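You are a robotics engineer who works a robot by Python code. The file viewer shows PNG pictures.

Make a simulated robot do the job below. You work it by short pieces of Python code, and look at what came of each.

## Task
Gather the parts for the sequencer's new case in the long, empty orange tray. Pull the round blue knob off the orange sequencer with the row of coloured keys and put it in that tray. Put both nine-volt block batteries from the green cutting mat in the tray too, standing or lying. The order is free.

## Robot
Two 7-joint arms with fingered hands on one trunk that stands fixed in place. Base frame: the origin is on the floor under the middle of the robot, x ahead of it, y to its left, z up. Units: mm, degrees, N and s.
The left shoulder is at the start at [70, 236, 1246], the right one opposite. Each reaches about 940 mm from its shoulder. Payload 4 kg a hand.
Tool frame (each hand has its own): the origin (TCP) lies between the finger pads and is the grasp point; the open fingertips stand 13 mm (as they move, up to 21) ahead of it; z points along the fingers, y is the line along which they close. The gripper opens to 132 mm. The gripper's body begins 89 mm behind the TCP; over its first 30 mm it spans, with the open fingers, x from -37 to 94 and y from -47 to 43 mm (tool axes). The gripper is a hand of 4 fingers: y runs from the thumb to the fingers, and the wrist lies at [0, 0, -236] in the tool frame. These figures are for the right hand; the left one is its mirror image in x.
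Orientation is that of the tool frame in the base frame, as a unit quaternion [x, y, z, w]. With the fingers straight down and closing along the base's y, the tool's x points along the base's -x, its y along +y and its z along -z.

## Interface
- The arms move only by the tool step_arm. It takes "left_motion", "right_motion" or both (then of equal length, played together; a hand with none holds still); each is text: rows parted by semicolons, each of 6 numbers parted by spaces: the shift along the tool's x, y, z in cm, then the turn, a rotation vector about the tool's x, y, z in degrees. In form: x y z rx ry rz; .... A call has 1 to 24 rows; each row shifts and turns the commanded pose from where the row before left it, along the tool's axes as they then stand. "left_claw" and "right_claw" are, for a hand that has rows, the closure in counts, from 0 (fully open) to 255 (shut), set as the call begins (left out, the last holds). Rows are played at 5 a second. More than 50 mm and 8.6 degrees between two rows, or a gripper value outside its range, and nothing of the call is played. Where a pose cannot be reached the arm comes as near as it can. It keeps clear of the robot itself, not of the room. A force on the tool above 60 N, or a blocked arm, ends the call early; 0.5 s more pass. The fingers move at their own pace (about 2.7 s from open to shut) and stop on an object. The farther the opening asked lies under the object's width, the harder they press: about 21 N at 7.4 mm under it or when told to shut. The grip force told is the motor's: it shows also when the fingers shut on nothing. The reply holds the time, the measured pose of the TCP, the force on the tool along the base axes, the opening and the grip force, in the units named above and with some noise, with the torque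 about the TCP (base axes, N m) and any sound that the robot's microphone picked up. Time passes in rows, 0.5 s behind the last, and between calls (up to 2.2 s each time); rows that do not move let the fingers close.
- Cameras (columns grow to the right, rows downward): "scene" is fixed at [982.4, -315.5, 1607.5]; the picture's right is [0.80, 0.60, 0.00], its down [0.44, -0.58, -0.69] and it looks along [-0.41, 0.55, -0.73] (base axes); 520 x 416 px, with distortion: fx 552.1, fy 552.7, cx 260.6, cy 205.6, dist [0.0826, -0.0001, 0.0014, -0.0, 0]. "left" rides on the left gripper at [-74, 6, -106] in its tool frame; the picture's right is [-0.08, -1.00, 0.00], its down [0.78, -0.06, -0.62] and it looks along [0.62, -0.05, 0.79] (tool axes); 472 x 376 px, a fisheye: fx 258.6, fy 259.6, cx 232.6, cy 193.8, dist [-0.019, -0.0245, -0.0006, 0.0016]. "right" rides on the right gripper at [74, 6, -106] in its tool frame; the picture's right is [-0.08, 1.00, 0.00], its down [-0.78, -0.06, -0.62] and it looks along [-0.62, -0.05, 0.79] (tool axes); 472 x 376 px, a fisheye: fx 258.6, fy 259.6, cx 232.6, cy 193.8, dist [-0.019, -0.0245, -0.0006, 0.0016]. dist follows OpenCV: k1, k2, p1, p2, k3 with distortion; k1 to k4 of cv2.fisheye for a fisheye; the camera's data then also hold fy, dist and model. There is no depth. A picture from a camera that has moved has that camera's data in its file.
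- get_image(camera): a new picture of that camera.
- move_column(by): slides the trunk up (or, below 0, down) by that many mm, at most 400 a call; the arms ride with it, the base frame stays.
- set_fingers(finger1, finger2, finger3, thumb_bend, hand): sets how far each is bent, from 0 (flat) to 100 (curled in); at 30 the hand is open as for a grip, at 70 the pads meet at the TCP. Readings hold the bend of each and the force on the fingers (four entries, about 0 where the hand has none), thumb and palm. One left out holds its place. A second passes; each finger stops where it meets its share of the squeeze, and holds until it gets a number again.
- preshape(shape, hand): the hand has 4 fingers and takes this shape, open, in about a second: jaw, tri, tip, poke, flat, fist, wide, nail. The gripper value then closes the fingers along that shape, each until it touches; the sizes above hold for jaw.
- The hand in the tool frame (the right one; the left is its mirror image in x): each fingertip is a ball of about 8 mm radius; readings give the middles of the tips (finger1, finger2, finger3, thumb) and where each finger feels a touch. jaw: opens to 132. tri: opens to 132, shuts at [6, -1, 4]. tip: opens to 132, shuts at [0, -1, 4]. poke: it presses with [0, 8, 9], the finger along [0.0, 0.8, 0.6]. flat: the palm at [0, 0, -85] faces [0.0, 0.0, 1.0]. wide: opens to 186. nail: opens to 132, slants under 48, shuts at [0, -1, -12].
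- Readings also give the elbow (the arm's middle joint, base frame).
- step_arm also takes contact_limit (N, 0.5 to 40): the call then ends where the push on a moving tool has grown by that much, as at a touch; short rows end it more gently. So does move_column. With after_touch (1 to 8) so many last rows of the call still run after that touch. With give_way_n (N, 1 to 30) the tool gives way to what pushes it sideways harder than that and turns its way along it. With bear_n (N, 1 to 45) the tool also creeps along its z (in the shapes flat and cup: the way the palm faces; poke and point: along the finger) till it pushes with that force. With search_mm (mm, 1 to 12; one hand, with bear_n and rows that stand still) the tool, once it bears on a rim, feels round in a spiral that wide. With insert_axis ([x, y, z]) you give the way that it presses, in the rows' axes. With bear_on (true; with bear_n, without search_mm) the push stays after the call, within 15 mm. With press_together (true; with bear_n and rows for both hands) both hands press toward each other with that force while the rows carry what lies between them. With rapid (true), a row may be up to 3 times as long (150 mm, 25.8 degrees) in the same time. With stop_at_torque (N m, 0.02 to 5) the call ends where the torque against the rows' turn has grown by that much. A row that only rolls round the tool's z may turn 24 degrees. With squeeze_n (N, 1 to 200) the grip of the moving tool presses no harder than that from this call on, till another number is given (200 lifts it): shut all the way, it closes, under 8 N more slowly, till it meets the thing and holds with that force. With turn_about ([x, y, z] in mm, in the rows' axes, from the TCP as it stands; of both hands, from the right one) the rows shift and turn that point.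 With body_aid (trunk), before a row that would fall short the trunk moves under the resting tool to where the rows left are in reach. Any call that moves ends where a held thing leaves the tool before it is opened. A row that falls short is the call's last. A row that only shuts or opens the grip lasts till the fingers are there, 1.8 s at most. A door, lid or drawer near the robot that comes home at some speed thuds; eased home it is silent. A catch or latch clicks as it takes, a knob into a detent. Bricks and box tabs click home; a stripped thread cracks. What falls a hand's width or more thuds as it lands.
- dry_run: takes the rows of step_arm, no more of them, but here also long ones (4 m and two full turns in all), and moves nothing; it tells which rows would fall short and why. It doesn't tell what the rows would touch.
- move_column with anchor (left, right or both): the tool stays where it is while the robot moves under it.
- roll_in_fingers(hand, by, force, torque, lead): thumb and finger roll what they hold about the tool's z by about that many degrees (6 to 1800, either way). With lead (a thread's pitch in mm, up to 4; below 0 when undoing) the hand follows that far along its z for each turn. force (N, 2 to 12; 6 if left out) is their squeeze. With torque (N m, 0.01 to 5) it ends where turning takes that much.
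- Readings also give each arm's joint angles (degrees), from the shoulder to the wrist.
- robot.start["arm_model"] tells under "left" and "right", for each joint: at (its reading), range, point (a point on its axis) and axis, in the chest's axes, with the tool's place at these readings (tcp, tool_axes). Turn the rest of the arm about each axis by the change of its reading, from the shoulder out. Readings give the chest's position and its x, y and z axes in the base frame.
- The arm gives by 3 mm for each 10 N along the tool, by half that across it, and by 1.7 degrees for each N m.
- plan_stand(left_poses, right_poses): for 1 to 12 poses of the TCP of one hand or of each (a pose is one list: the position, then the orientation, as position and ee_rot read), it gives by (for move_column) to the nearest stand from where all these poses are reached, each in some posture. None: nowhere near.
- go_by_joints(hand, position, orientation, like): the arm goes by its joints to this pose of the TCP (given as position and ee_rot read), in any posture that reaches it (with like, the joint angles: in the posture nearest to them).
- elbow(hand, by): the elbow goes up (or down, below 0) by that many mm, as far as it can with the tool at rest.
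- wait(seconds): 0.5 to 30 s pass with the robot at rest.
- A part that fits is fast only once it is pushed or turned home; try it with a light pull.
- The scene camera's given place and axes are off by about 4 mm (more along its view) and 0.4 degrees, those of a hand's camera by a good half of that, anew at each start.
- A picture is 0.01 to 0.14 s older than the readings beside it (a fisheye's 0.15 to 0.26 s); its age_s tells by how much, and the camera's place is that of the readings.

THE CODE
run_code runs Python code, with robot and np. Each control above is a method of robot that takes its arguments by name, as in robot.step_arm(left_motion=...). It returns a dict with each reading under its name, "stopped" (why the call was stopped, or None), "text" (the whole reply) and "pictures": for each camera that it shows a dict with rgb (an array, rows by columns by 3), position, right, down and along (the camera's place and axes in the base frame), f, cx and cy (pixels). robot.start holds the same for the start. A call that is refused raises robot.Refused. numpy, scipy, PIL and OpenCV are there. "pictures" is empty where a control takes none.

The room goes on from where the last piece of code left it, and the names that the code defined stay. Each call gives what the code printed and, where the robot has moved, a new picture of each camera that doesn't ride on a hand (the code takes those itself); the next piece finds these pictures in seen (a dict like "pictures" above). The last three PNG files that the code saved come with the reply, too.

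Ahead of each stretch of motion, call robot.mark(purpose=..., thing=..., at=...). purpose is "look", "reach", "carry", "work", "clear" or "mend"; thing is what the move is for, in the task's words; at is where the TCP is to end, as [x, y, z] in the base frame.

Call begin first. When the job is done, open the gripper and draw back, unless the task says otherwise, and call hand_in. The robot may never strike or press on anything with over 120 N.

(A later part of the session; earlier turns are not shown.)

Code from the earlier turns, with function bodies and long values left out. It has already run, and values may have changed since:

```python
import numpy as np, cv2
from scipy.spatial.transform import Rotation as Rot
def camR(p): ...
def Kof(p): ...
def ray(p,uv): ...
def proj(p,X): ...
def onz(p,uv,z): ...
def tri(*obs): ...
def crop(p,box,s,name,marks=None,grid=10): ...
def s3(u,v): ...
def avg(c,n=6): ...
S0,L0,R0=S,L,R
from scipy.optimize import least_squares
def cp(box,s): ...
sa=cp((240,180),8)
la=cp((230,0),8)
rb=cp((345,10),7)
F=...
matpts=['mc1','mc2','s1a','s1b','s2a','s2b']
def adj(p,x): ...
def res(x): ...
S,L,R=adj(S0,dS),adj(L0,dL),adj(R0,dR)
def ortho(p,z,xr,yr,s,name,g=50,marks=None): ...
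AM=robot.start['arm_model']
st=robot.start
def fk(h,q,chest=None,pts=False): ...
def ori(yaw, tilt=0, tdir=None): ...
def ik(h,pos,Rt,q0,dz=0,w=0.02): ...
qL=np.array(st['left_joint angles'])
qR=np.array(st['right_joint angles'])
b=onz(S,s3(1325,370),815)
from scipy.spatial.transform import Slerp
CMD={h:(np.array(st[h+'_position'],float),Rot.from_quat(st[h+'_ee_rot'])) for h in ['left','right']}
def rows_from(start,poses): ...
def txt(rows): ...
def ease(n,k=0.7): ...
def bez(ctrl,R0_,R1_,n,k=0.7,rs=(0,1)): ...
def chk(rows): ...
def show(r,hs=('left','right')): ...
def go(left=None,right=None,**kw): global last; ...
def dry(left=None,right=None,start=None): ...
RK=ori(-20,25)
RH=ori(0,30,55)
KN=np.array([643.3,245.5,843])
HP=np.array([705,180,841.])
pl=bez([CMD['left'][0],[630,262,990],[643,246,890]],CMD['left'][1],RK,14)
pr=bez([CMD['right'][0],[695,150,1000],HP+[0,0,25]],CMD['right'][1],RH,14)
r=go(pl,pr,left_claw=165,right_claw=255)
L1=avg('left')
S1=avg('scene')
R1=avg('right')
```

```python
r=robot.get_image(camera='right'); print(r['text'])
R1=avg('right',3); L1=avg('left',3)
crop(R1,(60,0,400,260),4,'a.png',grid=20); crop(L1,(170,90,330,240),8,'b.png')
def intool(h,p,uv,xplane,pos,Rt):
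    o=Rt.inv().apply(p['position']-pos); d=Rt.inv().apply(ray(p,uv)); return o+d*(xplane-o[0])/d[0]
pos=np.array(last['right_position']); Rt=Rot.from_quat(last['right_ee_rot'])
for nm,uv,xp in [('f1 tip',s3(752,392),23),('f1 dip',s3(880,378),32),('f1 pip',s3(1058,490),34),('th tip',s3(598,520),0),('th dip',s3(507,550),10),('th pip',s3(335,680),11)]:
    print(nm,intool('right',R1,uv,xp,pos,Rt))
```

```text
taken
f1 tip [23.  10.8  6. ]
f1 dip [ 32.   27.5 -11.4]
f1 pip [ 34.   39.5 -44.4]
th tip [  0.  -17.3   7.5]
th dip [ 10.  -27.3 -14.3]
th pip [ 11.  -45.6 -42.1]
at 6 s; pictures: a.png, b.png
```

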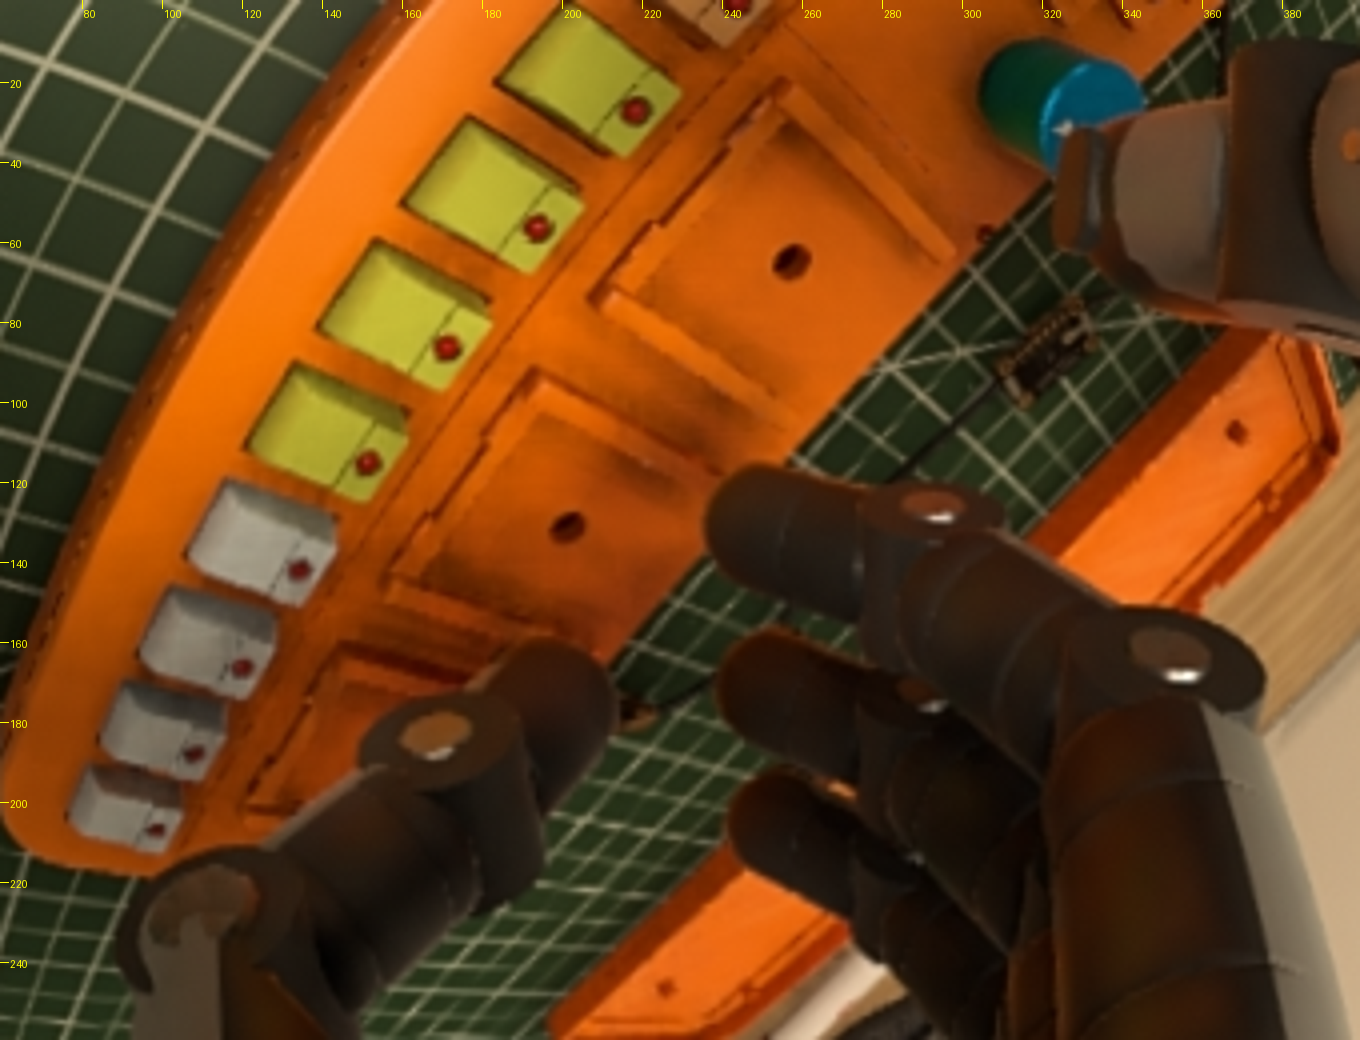

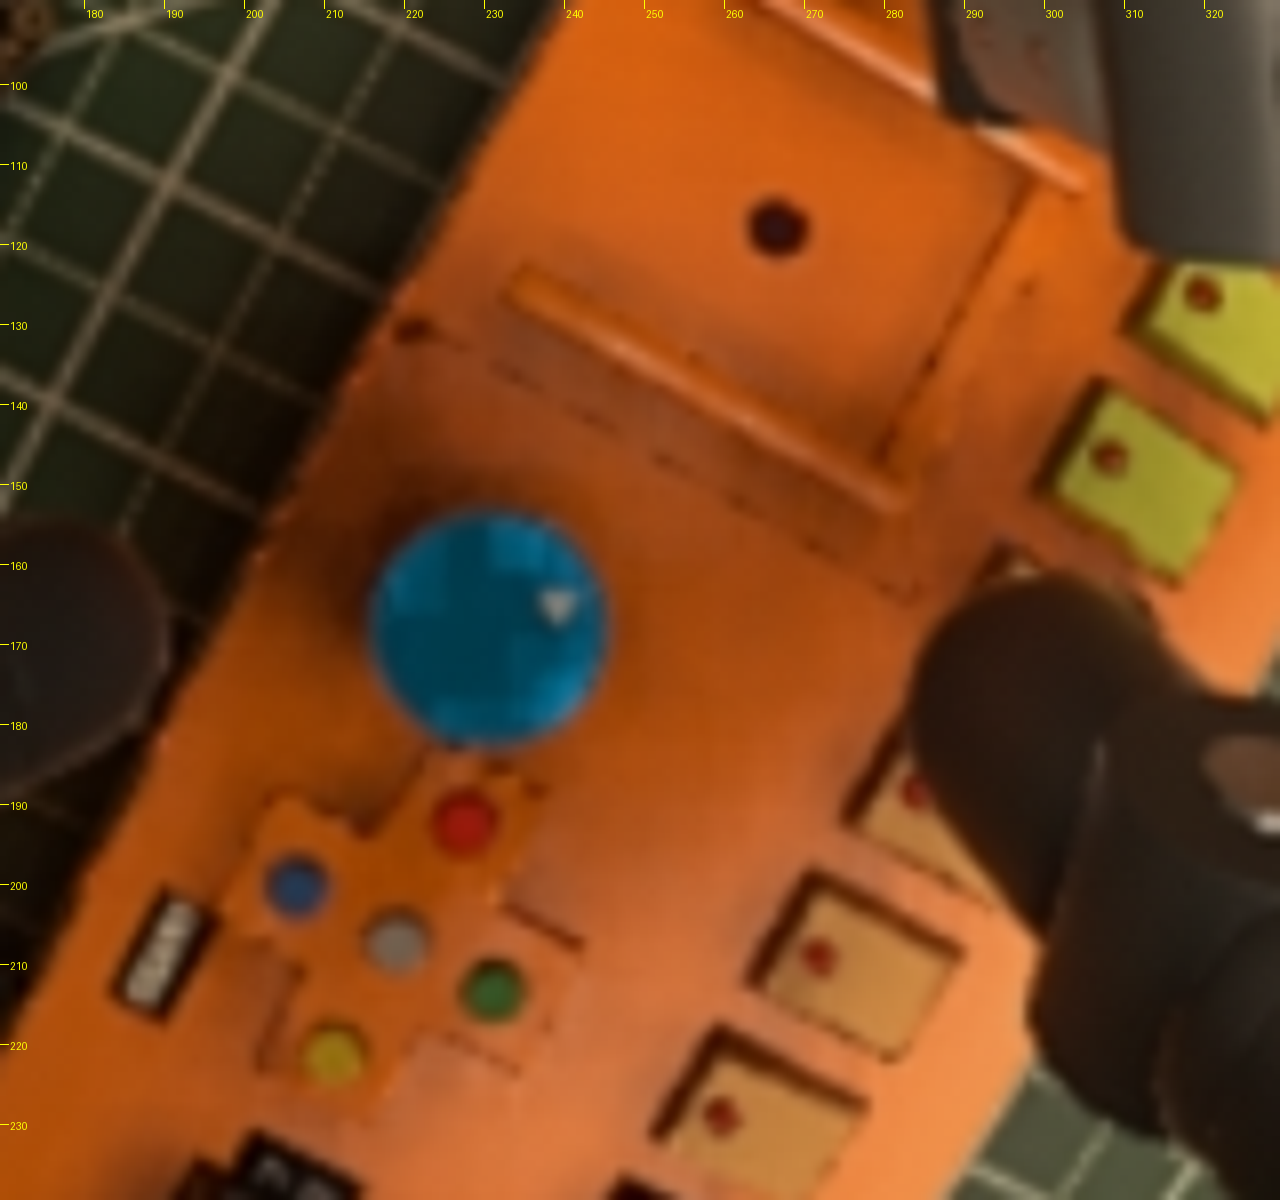

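```python
l1=cp((170,90),8); r1=cp((60,0),4)
def addo(n,c,uv): F.setdefault(n,{})[c]=uv
addo('h1','L1',l1(778,228)); addo('h1','R1',r1(791,261)); addo('h2','R1',r1(567,526)); addo('h2','L1',s3(976,56))
addo('scr2','L1',l1(412,329)); addo('scr2','R1',r1(985,234))
addo('red','L1',l1(463,822)); addo('blue','L1',l1(296,885)); addo('green','L1',l1(492,991))
addo('knob','L1',l1(489,628)); 
addo('t1','L1',s3(217,284)); addo('t1','R1',r1(1237,431)); addo('t2','L1',s3(362,28))
addo('led9','L1',l1(1109,456)); addo('led9','R1',r1(636,110)); addo('led9','L',la(906,347)); addo('led9','S',sa(334,622))
addo('led10','L1',l1(1203,294)); addo('led10','R1',r1(538,228)); addo('led10','L',la(971,305)); addo('led10','S',sa(346,686))
addo('s1b','R1',s3(102,123)); addo('s2b','L1',s3(1160,434)); addo('s2a','L1',s3(1228,660))
addo('kdot','L1',l1(557,605)); addo('kdot','R1',r1(1064,128)); addo('kdot','L',la(674,285)); addo('kdot','S',sa(483,440)); addo('kdot','R',rb(652,747))
cams=dict(S=S0,L=L0,R=R0,L1=L1,R1=R1)
def adjc(p,x):
    # correction given in the camera's own axes (mount error)
    q=dict(p); A=camR(p); Rm=Rot.from_rotvec(np.radians(A.T@x[3:6])).as_matrix()
    q['position']=p['position']+A.T@x[:3]
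    for k in ['right','down','along']: q[k]=Rm@p[k]
    return q
def BA(verbose=True):
    names=[n for n in F if len(F[n])>1]; cn=list(cams); nc=len(cn)
    X0=np.array([tri(*[(cams[c],uv) for c,uv in F[n].items()])[0] for n in names])
    def unpack(x):
        M=dict(zip('SLR',x[:18].reshape(3,6))); E=dict(zip(cn,x[19:19+6*nc].reshape(nc,6)))
        return M,E,{c:adjc(cams[c],M[c[0]]+E[c]) for c in cn},x[19+6*nc:].reshape(-1,3)
    def res(x):
        M,E,C,X=unpack(x); r=[]
        for c in cn:
            ii=[i for i,n in enumerate(names) if c in F[n]]
            if ii: r+=list(((proj(C[c],X[ii]).reshape(-1,2)-np.array([F[names[i]][c] for i in ii]))/0.5).ravel())
        for n,Xi in zip(names,X):
            if n in matpts: r.append((Xi[2]-x[18]-(0 if n[0]=='m' else 1))/1.)
        r+=list(x[:3]/3)+list(x[3:6]/.3)
        for i in (6,12): r+=list(x[i:i+3]/1.6)+list(x[i+3:i+6]/.2)
        for c in cn: r+=list(E[c][:3]/.4)+list(E[c][3:]/.08)
        return np.array(r)
    o=least_squares(res,np.r_[np.zeros(18),803,np.zeros(6*nc),X0.ravel()],loss='soft_l1')
    M,E,C,X=unpack(o.x); PT=dict(zip(names,X))
    print({k:np.round(v,2).tolist() for k,v in M.items()},o.x[18],np.std(o.fun))
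    if verbose:
        for n in names: print(n,PT[n],{c:np.round(proj(C[c],PT[n])-uv,1).tolist() for c,uv in F[n].items()})
    return M,C,PT
M,C,PT=BA()
for z in (843,845): 
    a=onz(C['L1'],l1(368,628),z); b=onz(C['L1'],l1(610,628),z); print(z,(a+b)/2,np.linalg.norm(a-b))
print('L tips',intool('left',C['L1'],l1(62,645),0,np.array(last['left_position']),Rot.from_quat(last['left_ee_rot'])),intool('left',C['L1'],l1(1035,700),0,np.array(last['left_position']),Rot.from_quat(last['left_ee_rot'])))
```

```text
{'S': [-1.54, -1.14, 1.2, 0.07, -0.29, -0.11], 'L': [-1.06, -0.16, 0.3, -0.3, -0.15, 0.16], 'R': [-0.09, 0.64, -2.9, -0.19, -0.05, -0.07]} 807.460404816091 13.104215090750715
mc1 [283. 265. 807.] {'S': [0.3, -0.1], 'L': [0.2, 0.3]}
mc2 [600.6 581.1 807.5] {'S': [-0.6, 0.1], 'L': [-0.3, -0.3]}
s1a [536.3  77.5 807.9] {'S': [-0.5, -0.6], 'L': [0.2, -0.6], 'R': [0.0, 0.1]}
s1b [620.7  99.4 807.4] {'S': [0.1, -0.2], 'L': [-0.1, 0.3], 'R': [0.2, -0.3], 'R1': [0.0, 0.2]}
s2a [488.  142.2 809.2] {'S': [-0.6, 0.3], 'L': [2.3, -0.5], 'R': [-0.9, 0.7], 'L1': [-45.0, 57.9]}
s2b [629.  137.6 861.5] {'S': [-0.5, 1.2], 'L': [35.1, -3.3], 'R': [-0.2, 21.4], 'L1': [-0.5, 4.0]}
h1 [667.6 210.9 828. ] {'S': [-0.0, -0.2], 'L': [-0.1, -0.0], 'R': [-0.1, -0.2], 'L1': [0.1, -0.4], 'R1': [0.1, -0.1]}
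h2 [703.8 174.3 828.5] {'S': [-0.0, -0.0], 'L': [0.5, 0.1], 'R1': [-0.2, 0.6], 'L1': [-25.8, 43.3]}
h3 [739.6 137.9 828.3] {'S': [-0.4, -0.0], 'L': [-0.0, -0.5]}
scr1 [608.2 186.2 826.8] {'S': [0.0, 0.1], 'L': [-0.0, 0.1], 'R': [0.1, 0.1]}
scr2 [667.6 245.3 828.4] {'S': [0.3, -0.0], 'L': [-0.2, -0.1], 'L1': [0.4, -0.3], 'R1': [0.2, -0.3]}
green [606.7 255.7 830.5] {'S': [0.3, -0.1], 'L': [-0.2, 0.1], 'R': [-0.0, -0.0], 'L1': [0.1, -0.0]}
red [623.  253.8 830.5] {'S': [0.1, -0.1], 'L': [-0.0, 0.1], 'R': [-0.1, 0.0], 'L1': [0.0, -0.0]}
blue [621.7 270.3 830.8] {'S': [0.1, 0.1], 'L': [-0.1, -0.0], 'R': [-0.1, 0.2], 'L1': [0.1, 0.1]}
k1 [534.7 285.3 829.8] {'S': [0.5, 0.2], 'L': [0.1, 0.3], 'R': [0.1, -0.1]}
k16 [725.9  93.6 829.9] {'S': [0.1, 0.0], 'L': [0.0, 0.1]}
knob [641.6 246.2 845. ] {'S': [-0.0, -0.2], 'L': [-0.1, -0.3], 'R': [0.1, -0.4], 'L1': [0.1, -0.1]}
b1 [599.3   6.7 850.9] {'S': [-0.3, -0.2], 'R': [-0.0, 0.1], 'L': [-0.0, -0.3]}
b2 [679.8 -24.9 848.9] {'S': [0.4, 0.3], 'R': [0.2, -0.2], 'L': [0.2, 0.4]}
btn [724.7  26.4 810.9] {'S': [-0.0, 0.1], 'R': [0.2, 0.1], 'L': [-0.0, 0.2]}
t1 [745.5 364.4 811.4] {'S': [-0.1, -0.3], 'R': [-0.0, -0.0], 'L1': [-0.1, 0.1], 'R1': [-0.4, 0.1]}
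t2 [808.9 300.9 811. ] {'S': [-0.1, 0.0], 'R': [-0.1, -0.1], 'L1': [-0.1, -0.1]}
w1 [262.7 380.  808.1] {'S': [0.2, 0.2], 'L': [-0.0, 0.3]}
w2 [249.6 328.4 804.5] {'S': [0.1, 0.2], 'L': [-0.0, 0.2]}
w3 [309.7 381.8 803.6] {'S': [-0.2, -0.2], 'L': [0.0, -0.3]}
led9 [639.9 186.9 832.5] {'L1': [0.1, -0.3], 'R1': [0.0, -0.1], 'L': [-0.5, 0.5], 'S': [0.1, -0.1]}
led10 [652.6 174.  832.8] {'L1': [0.1, -0.7], 'R1': [0.1, -0.2], 'L': [-0.1, 0.6], 'S': [0.2, -0.1]}
kdot [642.1 240.2 846.2] {'L1': [0.1, -0.1], 'R1': [-0.0, -0.1], 'L': [-0.2, 0.0], 'S': [-0.0, -0.1], 'R': [0.5, 0.1]}
843 [641.3 246.2 843. ] 20.43585421549701
845 [641.6 246.2 845. ] 20.199665305285237
L tips [ 0.  28.8  5.1] [  0.  -34.8   5.7]
at 6 s; pictures: none, as the robot has not moved
```

```python
F['h3']['L1']=F['h2'].pop('L1'); F['s1a']['L1']=F['s2a'].pop('L1'); F['s1b']['L1']=F['s2b'].pop('L1')
M,C,PT=BA()
for z in (844,846): 
    a=onz(C['L1'],l1(368,628),z); b=onz(C['L1'],l1(610,628),z); print(z,(a+b)/2,np.linalg.norm(a-b))
print('L tips',intool('left',C['L1'],l1(62,645),0,np.array(last['left_position']),Rot.from_quat(last['left_ee_rot'])),intool('left',C['L1'],l1(1035,700),0,np.array(last['left_position']),Rot.from_quat(last['left_ee_rot'])))
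k=PT['knob']; th=np.linspace(0,2*np.pi,24)
ring=lambda z,rr=10.1:np.c_[k[0]+rr*np.cos(th),k[1]+rr*np.sin(th),np.full(24,z)]
crop(C['R1'],(290,0,360,60),12,'a.png',marks=proj(C['R1'],np.r_[ring(845),ring(829)]))
lp=np.array(last['left_position']); lR=Rot.from_quat(last['left_ee_rot'])
def ball(p,c,rr=8):
    d=c-p['position']; d/=np.linalg.norm(d); a=np.cross(d,[0,1,0.]); a/=np.linalg.norm(a); b=np.cross(d,a)
    return proj(p,c+rr*(np.outer(np.cos(th),a)+np.outer(np.sin(th),b)))
crop(C['L1'],(140,130,330,220),7,'b.png',marks=np.r_[ball(C['L1'],lp+lR.apply([0,31.3,4.6])),ball(C['L1'],lp+lR.apply([0,-33.2,3.9]))])
```

```text
{'S': [-1.35, -1.52, 0.91, 0.06, -0.28, -0.04], 'L': [-0.73, 0.13, 0.6, -0.25, -0.3, 0.04], 'R': [-0.15, -0.03, -2.32, -0.07, -0.03, 0.03]} 805.5544915330081 0.40104049418323895
mc1 [281.7 266.3 805.4] {'S': [0.2, 0.1], 'L': [0.1, 0.3]}
mc2 [600.3 583.4 805.6] {'S': [-0.6, 0.1], 'L': [-0.3, -0.3]}
s1a [535.2  78.3 806.7] {'S': [-0.7, -0.7], 'L': [0.1, -0.3], 'R': [-0.1, -0.1], 'L1': [-0.2, -0.2]}
s1b [620.4  99.9 806.5] {'S': [0.1, -0.1], 'L': [0.0, 0.3], 'R': [0.2, -0.1], 'R1': [-0.2, 0.1], 'L1': [-0.5, 0.0]}
s2a [485.4 146.4 806.3] {'S': [-0.1, -0.5], 'L': [0.1, -0.2], 'R': [-0.2, 0.0]}
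s2b [602.3 173.6 806.7] {'S': [-0.1, 0.1], 'L': [0.0, -0.2], 'R': [0.1, -0.2]}
h1 [667.5 211.3 827.2] {'S': [-0.1, -0.1], 'L': [0.0, -0.1], 'R': [-0.2, -0.0], 'L1': [0.0, -0.0], 'R1': [0.1, -0.0]}
h2 [703.6 175.1 827.1] {'S': [0.0, 0.1], 'L': [0.2, -0.0], 'R1': [0.1, -0.1]}
h3 [739.3 138.5 827.2] {'S': [-0.4, -0.0], 'L': [-0.1, -0.5], 'L1': [0.1, -0.0]}
scr1 [607.7 186.9 826. ] {'S': [-0.0, 0.1], 'L': [-0.1, 0.2], 'R': [0.1, 0.2]}
scr2 [667.4 245.8 827.6] {'S': [0.3, 0.1], 'L': [-0.1, -0.2], 'L1': [0.3, -0.2], 'R1': [0.2, -0.2]}
green [606.4 256.  829.9] {'S': [0.1, -0.0], 'L': [0.1, 0.1], 'R': [-0.2, 0.1], 'L1': [-0.0, 0.1]}
red [622.8 254.2 829.8] {'S': [0.0, 0.0], 'L': [0.1, 0.1], 'R': [-0.2, 0.1], 'L1': [-0.1, 0.1]}
blue [621.5 270.7 830.1] {'S': [-0.0, 0.1], 'L': [0.0, -0.0], 'R': [-0.2, 0.2], 'L1': [-0.0, 0.1]}
k1 [534.3 286.1 829.3] {'S': [0.5, 0.2], 'L': [0.1, 0.3], 'R': [-0.0, -0.0]}
k16 [725.5  94.2 829. ] {'S': [0.0, 0.0], 'L': [0.0, 0.1]}
knob [641.5 246.5 844.4] {'S': [-0.1, -0.1], 'L': [0.1, -0.4], 'R': [0.0, -0.3], 'L1': [-0.0, 0.0]}
b1 [598.6   7.4 849.8] {'S': [-0.3, -0.1], 'R': [-0.0, 0.1], 'L': [-0.1, -0.2]}
b2 [679.2 -24.4 847.5] {'S': [0.3, 0.3], 'R': [0.2, -0.2], 'L': [0.2, 0.5]}
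btn [724.1  27.  809.6] {'S': [-0.0, 0.2], 'R': [0.2, 0.1], 'L': [-0.1, 0.2]}
t1 [745.6 365.8 810.2] {'S': [0.0, -0.4], 'R': [-0.0, 0.0], 'L1': [0.0, 0.1], 'R1': [-0.3, 0.1]}
t2 [809.1 301.8 810.2] {'S': [0.1, -0.1], 'R': [-0.0, 0.1], 'L1': [0.1, 0.1]}
w1 [262.3 381.1 807.7] {'S': [0.1, 0.2], 'L': [-0.0, 0.3]}
w2 [249.2 329.5 804. ] {'S': [0.1, 0.2], 'L': [-0.0, 0.3]}
w3 [309.3 382.9 803.1] {'S': [-0.2, -0.2], 'L': [0.0, -0.3]}
led9 [639.8 187.4 831.8] {'L1': [0.0, 0.0], 'R1': [-0.0, 0.1], 'L': [-0.3, 0.4], 'S': [0.1, -0.0]}
led10 [652.4 174.5 832.2] {'L1': [0.0, -0.2], 'R1': [0.0, -0.1], 'L': [0.0, 0.6], 'S': [0.1, 0.0]}
kdot [641.9 240.6 845.5] {'L1': [-0.0, -0.0], 'R1': [-0.1, -0.0], 'L': [-0.0, -0.1], 'S': [-0.1, 0.0], 'R': [0.4, 0.2]}
844 [641.4 246.5 844. ] 20.286691380745324
846 [641.7 246.5 846. ] 20.050565786629072
L tips [ 0.  28.8  4.7] [  0.  -34.6   5.6]
at 6 s; pictures: a.png, b.png
```

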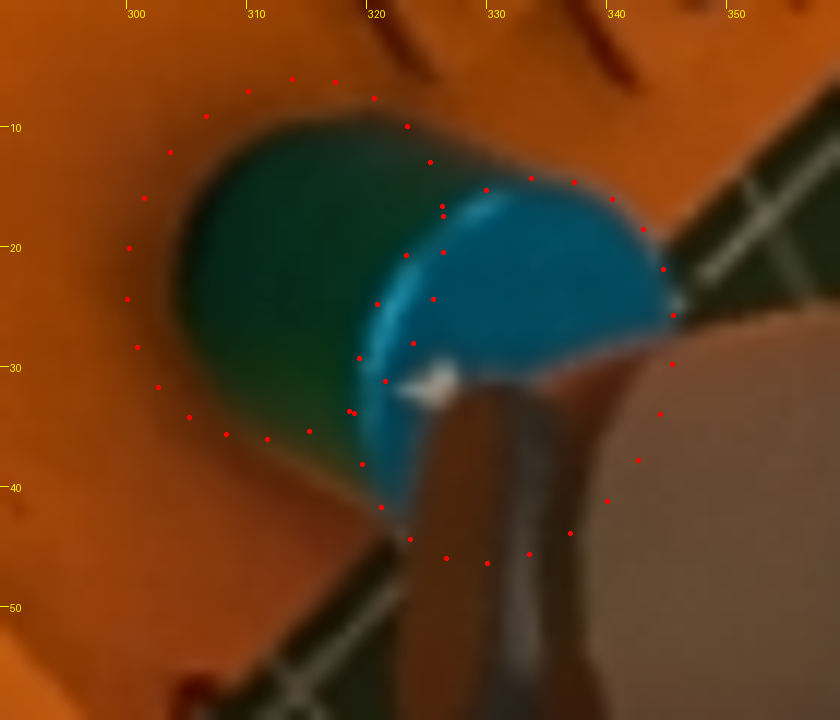

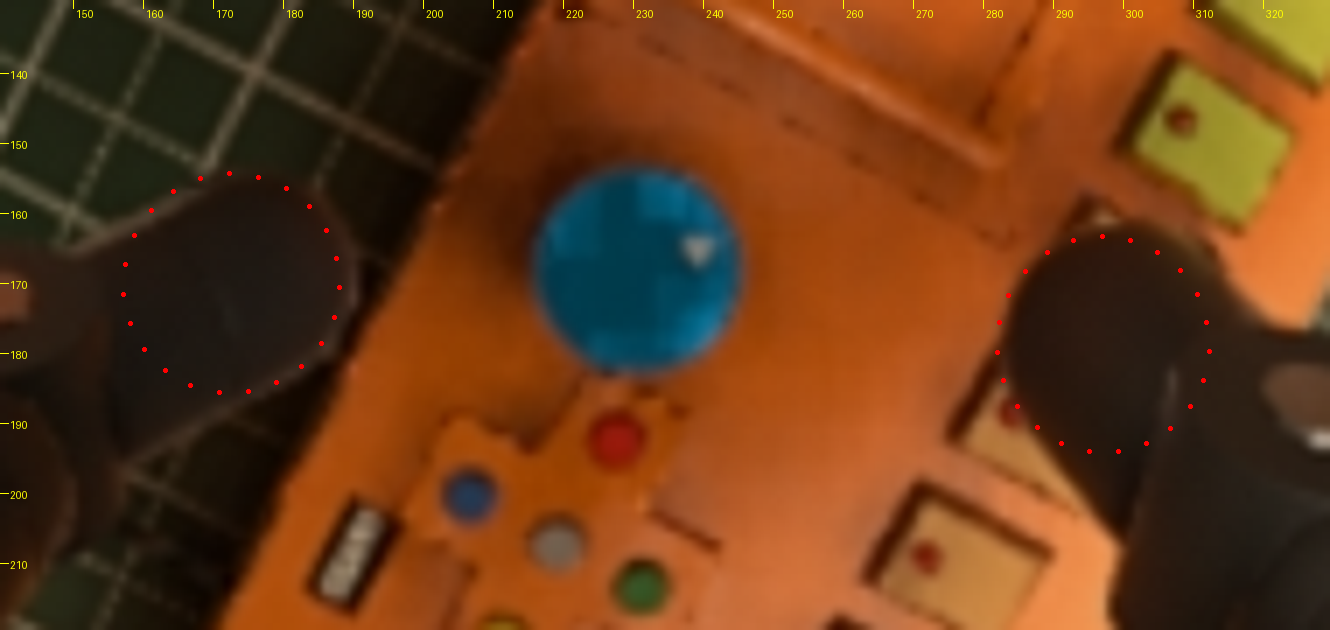

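```python
KN=np.array([641.3,246.1,838.5])-RK.apply([0,-1,4.3]); print(KN)
robot.mark(purpose='reach',thing='round blue knob (left hand), orange sequencer to hold it down (right hand)',at=[float(v) for v in KN])
HP=np.array([705,180,848.])
pl=bez([CMD['left'][0],KN+[0,0,25],KN],RK,RK,5,k=0.9)
pr=bez([CMD['right'][0],HP],RH,RH,5,k=0.9)
r=go(pl,pr,left_claw=188); show(r)
L2=avg('left',2); R2=avg('right',2)
crop(L2,(100,60,400,300),4,'a.png',grid=20); crop(R2,(60,0,440,280),4,'b.png',grid=20)
```

```text
[639.9 247.7 842.4]
t 7.3 stopped None chest [4.2, 2.1, 1246.2]
left [639.5, 245.9, 844.5] cmd [639.9 247.7 842.4] rot err [0.2 0.  0.1] F [-0.7, 0.8, -0.4] gap 36.1 grip 0.2
   tips [[-22.6, 103.1, -12.9], [-0.2, 26.0, 4.7], [22.7, 102.8, -12.4], [-0.4, -27.1, 3.2]] ff [0.1, 0.0, 0.0, 0.0, 0.1, 0.0] q [100.3, 44.0, -127.3, 96.4, -37.9, -9.1, -149.8]
right [705.9, 179.6, 848.8] cmd [705. 180. 848.] rot err [-0.   0.4  0.2] F [-1.5, 0.2, 6.0] gap 0.0 grip 20.5
   tips [[22.9, -5.5, -0.5], [0.0, 8.3, 6.9], [-22.8, -5.6, 0.1], [0.5, -1.5, 1.1]] ff [5.9, 0.1, 0.0, 0.0, 0.0, 0.0] q [86.1, -13.9, -119.6, 38.6, -36.9, 15.8, 66.8]
  > right_touch: [[28.4, -8.8, 8.0], -, -, -]
  > left joints allow a turn about the tool's z of: [30.0, -350.0]
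  > right joints allow a turn about the tool's z of: [190.0, -260.0]
at 8 s; pictures: scene, a.png, b.png
```

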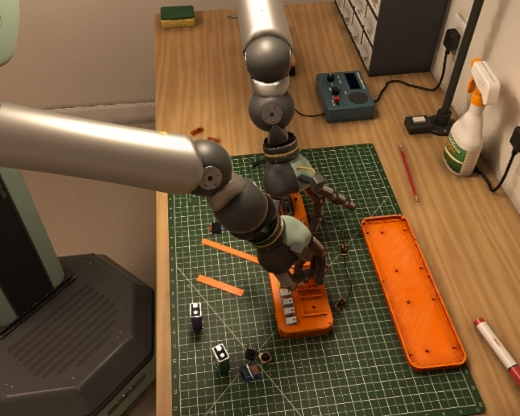

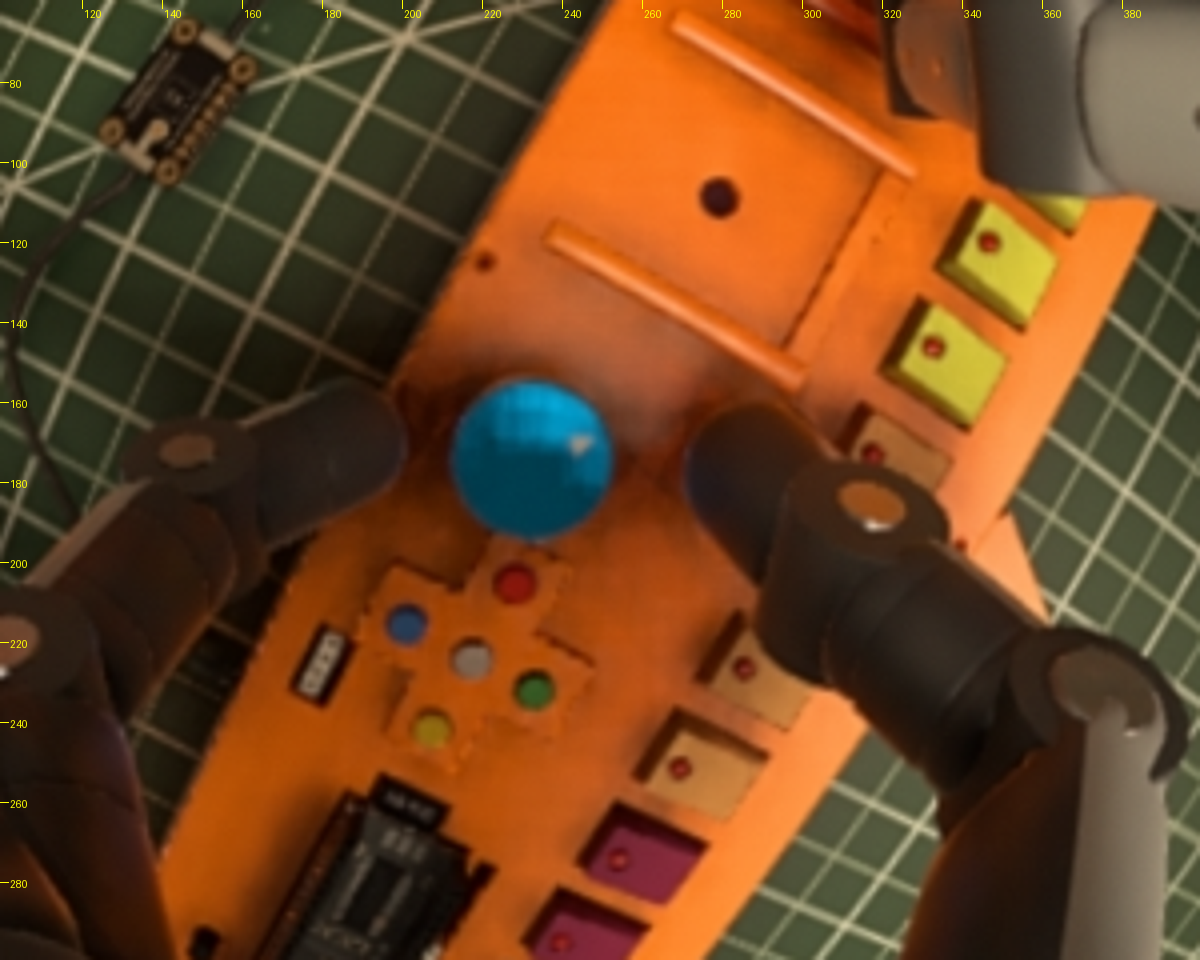

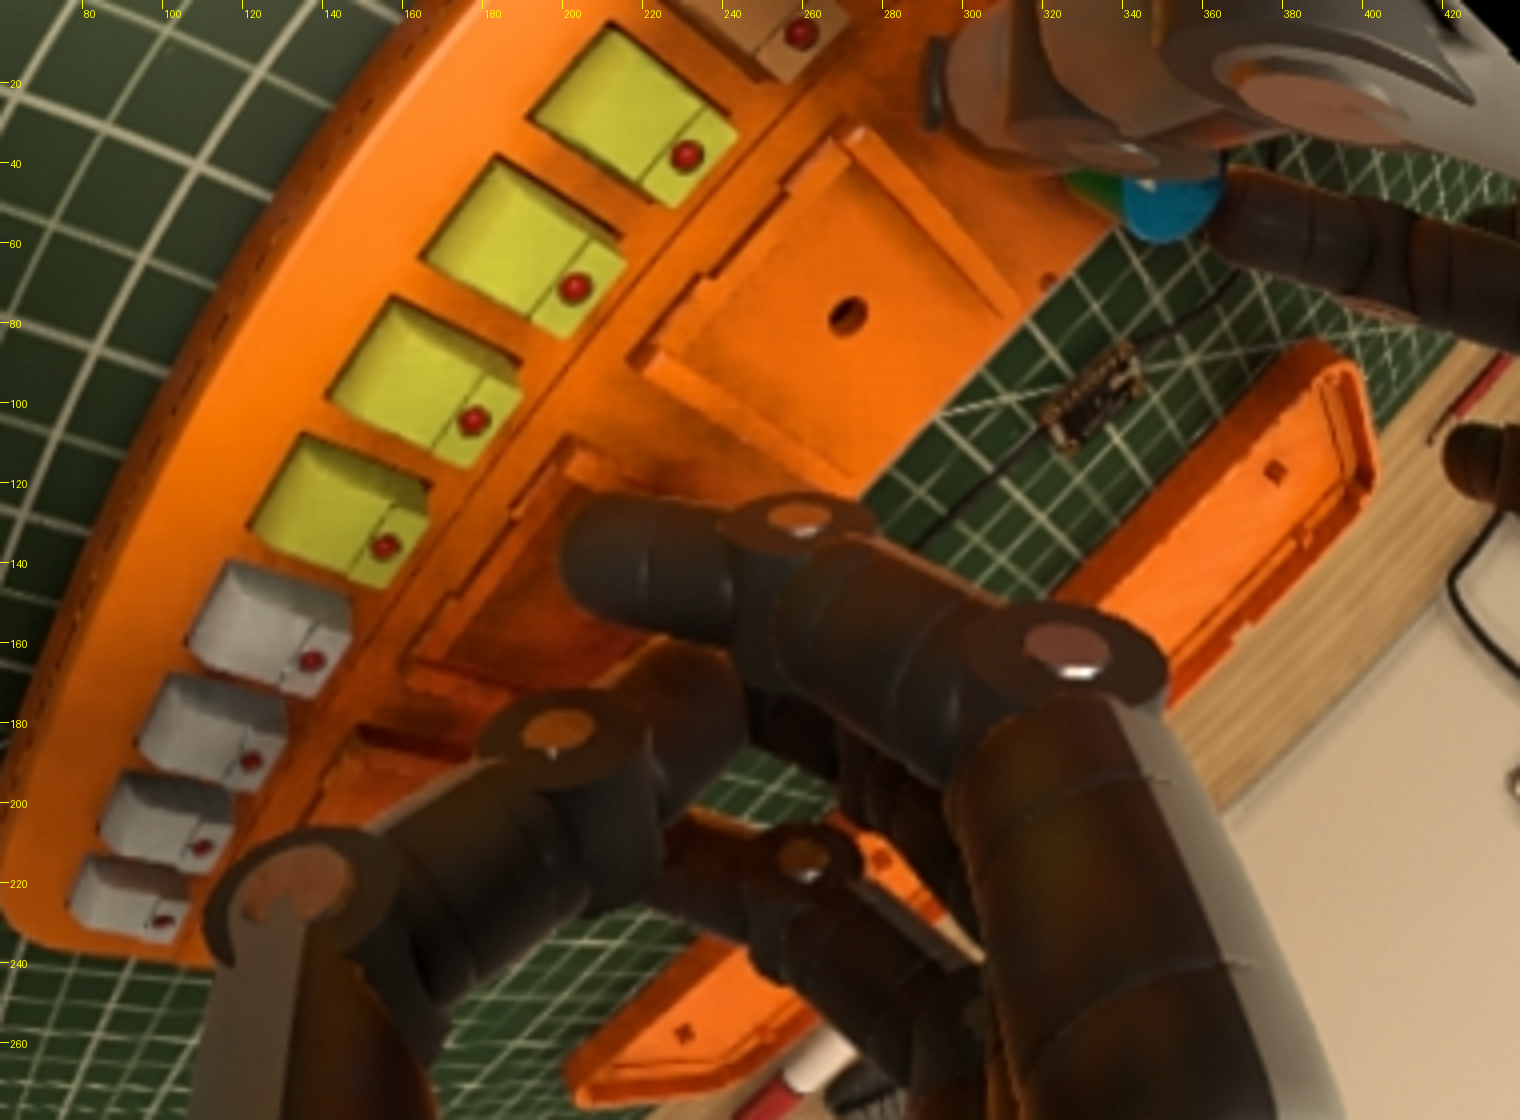

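```python
robot.mark(purpose='work',thing='orange sequencer: hold its case down',at=[705,180,845])
ax=[float(v) for v in RH.inv().apply([0,0,-1])]
r=robot.step_arm(right_motion='; '.join(['0 0 0 0 0 0']*4),bear_n=20,bear_on=True,insert_axis=ax); last=r; show(r)
L2=avg('left',2); R2=avg('right',2)
crop(L2,(100,60,400,300),4,'a.png',grid=20); crop(R2,(60,0,440,280),4,'b.png',grid=20)
```

```text
t 8.8 stopped None chest [1.5, 2.5, 1246.3]
left [639.1, 245.7, 844.9] cmd [639.9 247.7 842.4] rot err [0.2 0.  0.1] F [0.0, -0.1, 0.3] gap 36.1 grip 0.1
   tips [[-22.6, 103.1, -12.9], [-0.2, 26.0, 4.7], [22.7, 102.8, -12.4], [-0.4, -27.1, 3.2]] ff [0.0, 0.1, 0.1, 0.0, 0.0, 0.0] q [100.2, 43.8, -127.3, 96.2, -37.8, -9.0, -149.8]
right [705.6, 178.7, 847.3] cmd [705. 180. 848.] rot err [0.2 0.5 0.1] F [1.2, 1.2, 20.4] gap 0.0 grip 20.8
   tips [[22.8, -6.6, -1.4], [0.0, 8.3, 6.9], [-22.8, -5.6, 0.1], [0.5, -1.5, 1.1]] ff [19.6, 0.1, 0.1, 0.0, 0.0, 0.1] q [85.4, -14.7, -119.9, 36.4, -36.8, 17.0, 66.4]
  > right_touch: [[28.0, -9.5, 6.5], -, -, -]
  > right joints allow a turn about the tool's z of: [190.0, -260.0]
at 9 s; pictures: scene, a.png, b.png
```

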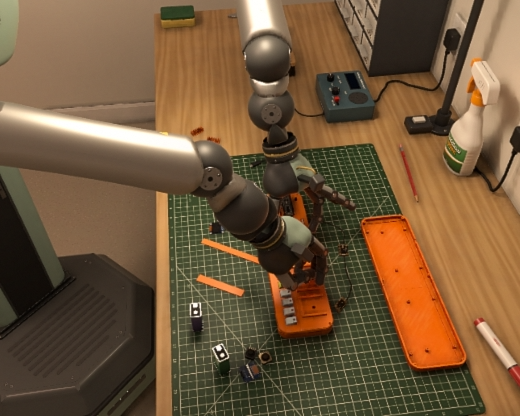

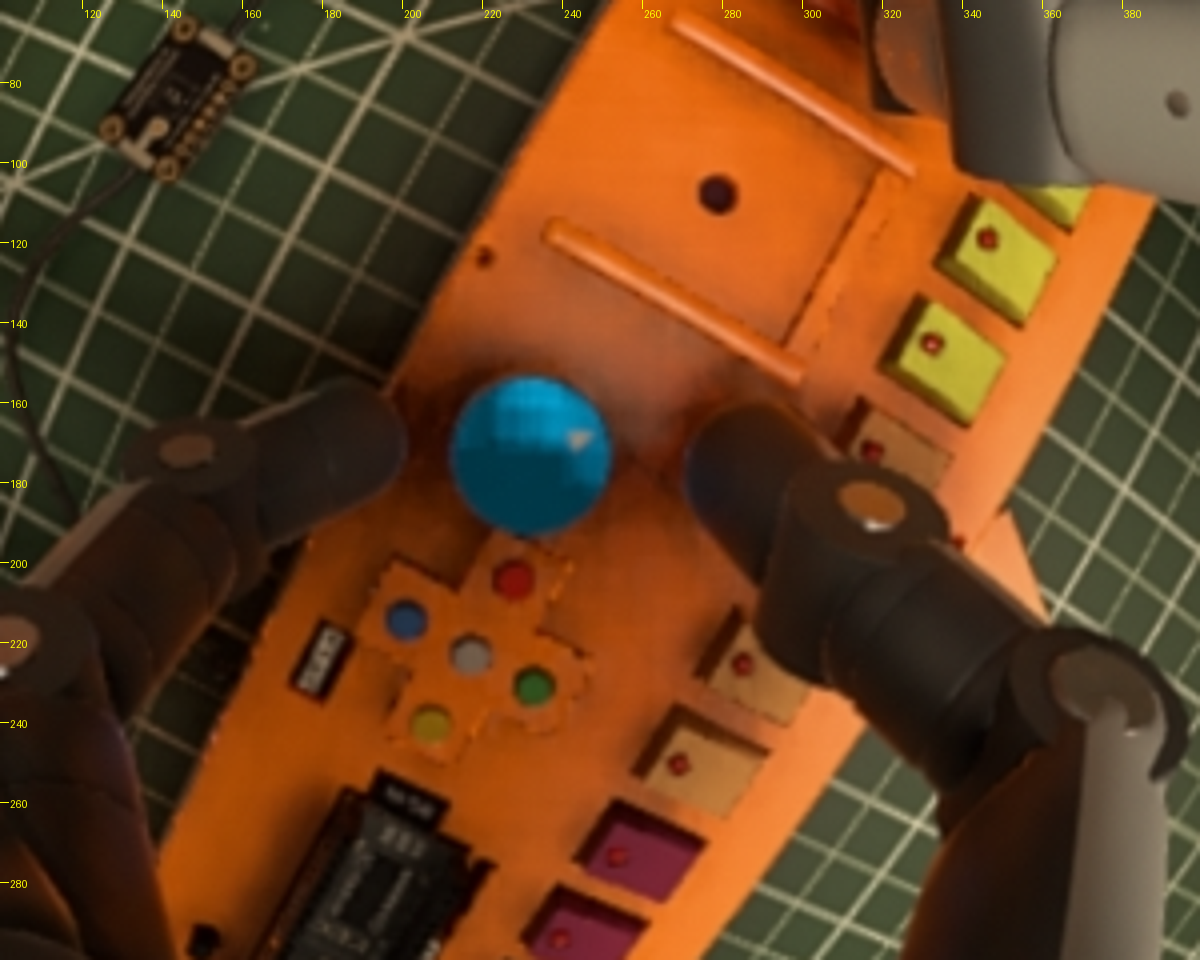

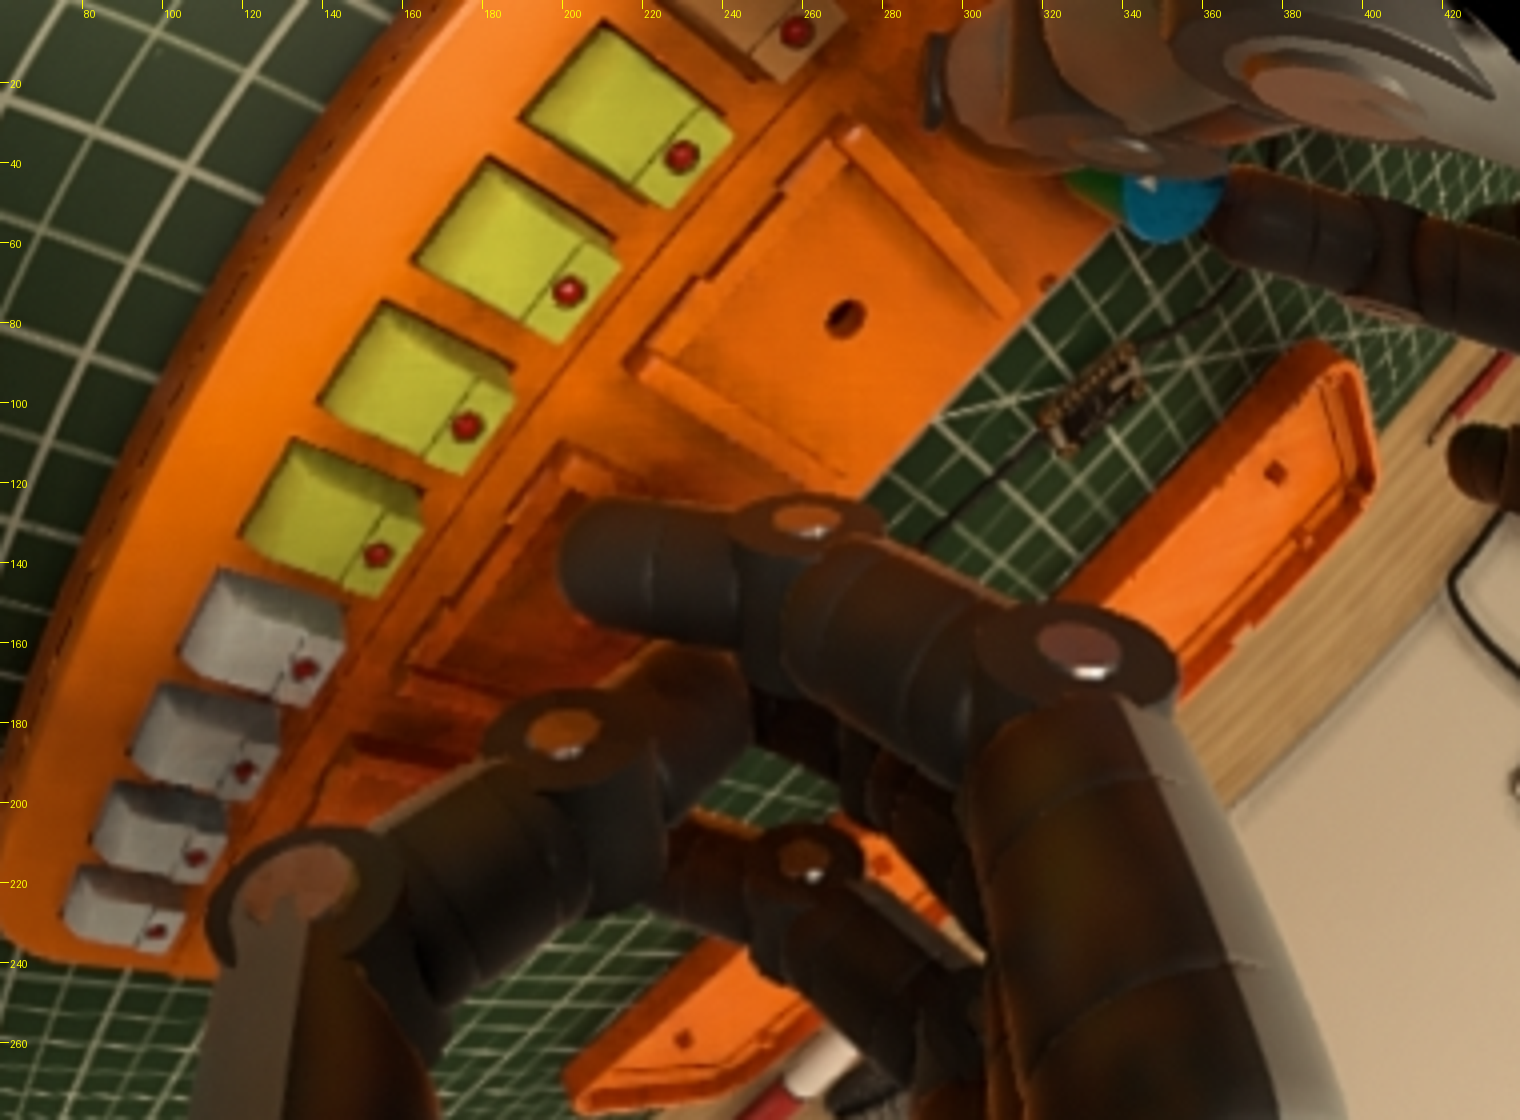

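```python
robot.mark(purpose='reach',thing='round blue knob',at=[float(v) for v in KN])
CMD['left']=(np.array(last['left_position']),RK)
r=go([(KN,RK)]*5,left_claw=255); show(r)
L2=avg('left',2)
crop(L2,(100,60,400,300),4,'a.png',grid=20)
```

```text
t 10.3 stopped None chest [1.8, 2.3, 1246.1]
left [638.8, 246.9, 841.7] cmd [639.9 247.7 842.4] rot err [0.2 0.  0.1] F [0.1, -0.7, -0.1] gap 17.5 grip 21.1
   tips [[-23.0, 99.6, -8.9], [0.0, 16.0, 4.2], [22.7, 98.9, -9.1], [0.2, -16.5, 3.4]] ff [0.0, 12.1, 0.1, 0.1, 12.5, 0.0] q [99.9, 43.9, -127.4, 96.0, -37.5, -9.1, -150.0]
right [705.7, 178.5, 847.3] cmd [705. 180. 848.] rot err [0.2 0.6 0.2] F [-0.2, 1.8, 19.9] gap 0.0 grip 21.0
   tips [[22.8, -6.6, -1.4], [0.0, 8.3, 6.9], [-22.8, -5.6, 0.1], [0.5, -1.5, 1.1]] ff [19.7, 0.1, 0.0, 0.0, 0.1, 0.0] q [85.4, -14.7, -119.9, 36.4, -36.8, 17.0, 66.4]
  > left_touch: [-, [-0.1, 11.2, 4.1], -, [-0.4, -9.7, 2.1]]
  > right_touch: [[28.0, -8.8, 7.1], -, -, -]
  > left joints allow a turn about the tool's z of: [30.0, -350.0]
at 10 s; pictures: scene, a.png
```

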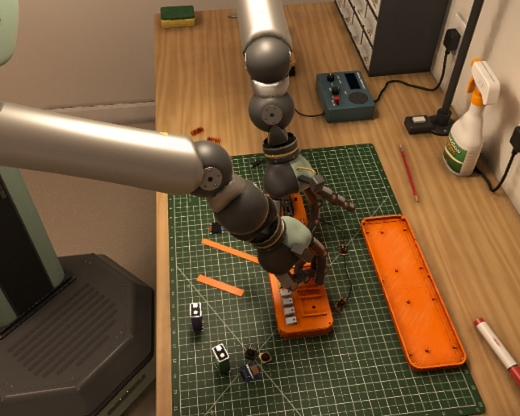

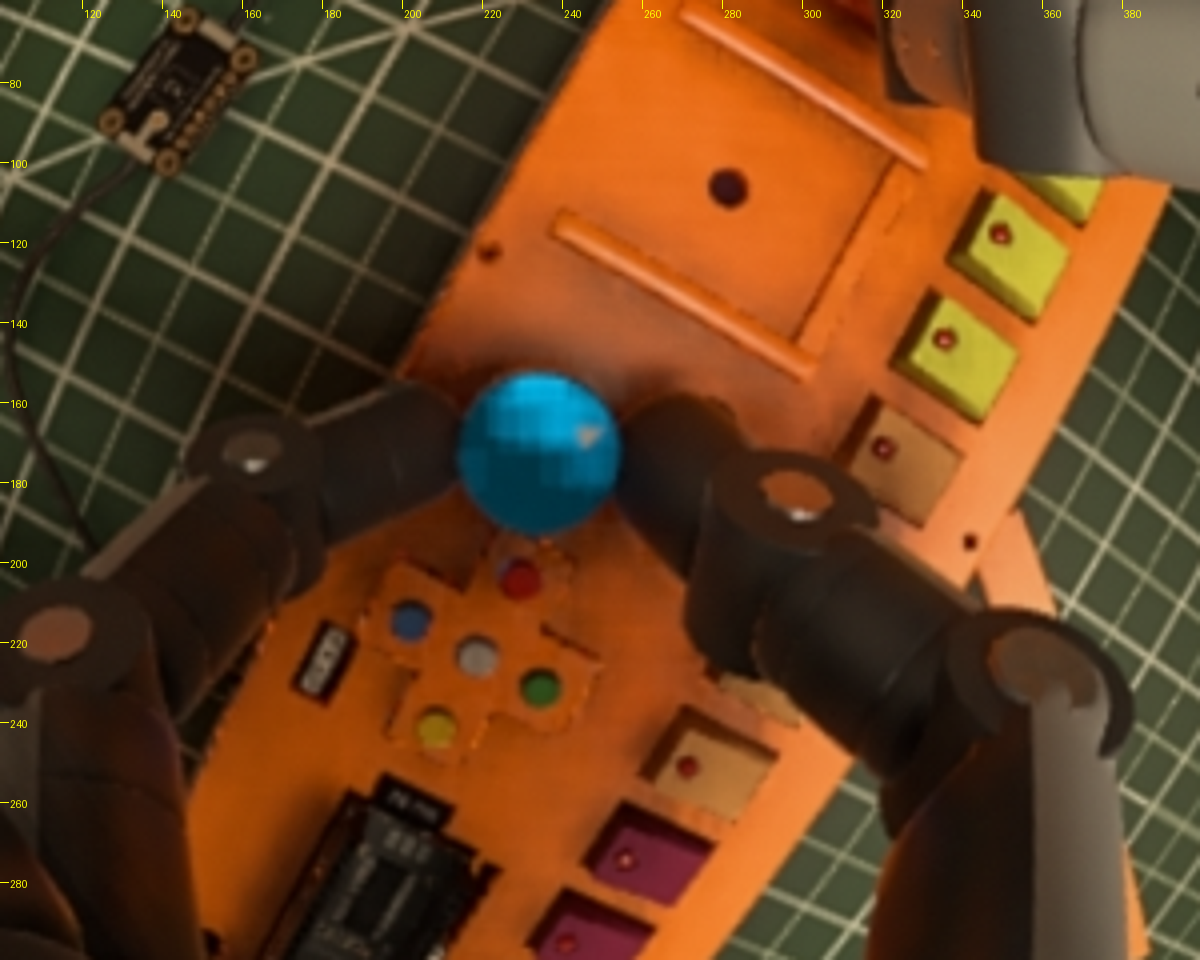

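```python
robot.mark(purpose='work',thing='round blue knob: pull it off its shaft',at=[639,247,862])
p0=np.array(last['left_position']); CMD['left']=(p0,RK); KG=p0.copy()
r=go([(p0+[0,0,z],RK) for z in [1.5,3,5,7,9,11,13.5,16.5,20]],contact_limit=24); show(r)
L2=avg('left',2); R2=avg('right',2)
crop(L2,(100,60,400,300),4,'a.png',grid=20); crop(R2,(200,0,440,160),5,'b.png',grid=20)
```

```text
t 13.3 stopped None chest [1.4, 2.5, 1246.2]
left [640.6, 248.7, 862.2] cmd [638.8 246.9 861.7] rot err [0.2 0.  0.1] F [0.3, -0.3, -0.1] gap 17.0 grip 20.7
   tips [[-23.4, 86.3, -0.4], [0.0, 16.0, 4.2], [23.2, 87.3, -0.2], [-0.1, -14.9, 2.5]] ff [0.1, 18.5, 0.0, 0.0, 18.6, 0.0] q [102.0, 44.7, -126.7, 97.1, -39.6, -8.1, -149.5]
right [705.6, 178.2, 847.3] cmd [705. 180. 848.] rot err [0.2 0.6 0.2] F [1.3, 1.5, 21.2] gap 0.0 grip 21.1
   tips [[23.0, -5.4, -0.7], [0.0, 8.3, 6.9], [-22.8, -5.6, 0.1], [0.5, -1.5, 1.1]] ff [21.0, 0.1, 0.0, 0.1, 0.0, 0.1] q [85.4, -14.7, -119.9, 36.3, -36.8, 17.1, 66.3]
  > left_touch: [-, [1.0, 11.5, 4.4], -, [0.4, -9.1, 3.0]]
  > right_touch: [[28.1, -8.7, 6.8], -, -, -]
  > left joints allow a turn about the tool's z of: [30.0, -340.0]
  > heard: pop
at 13 s; pictures: scene, a.png, b.png
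```

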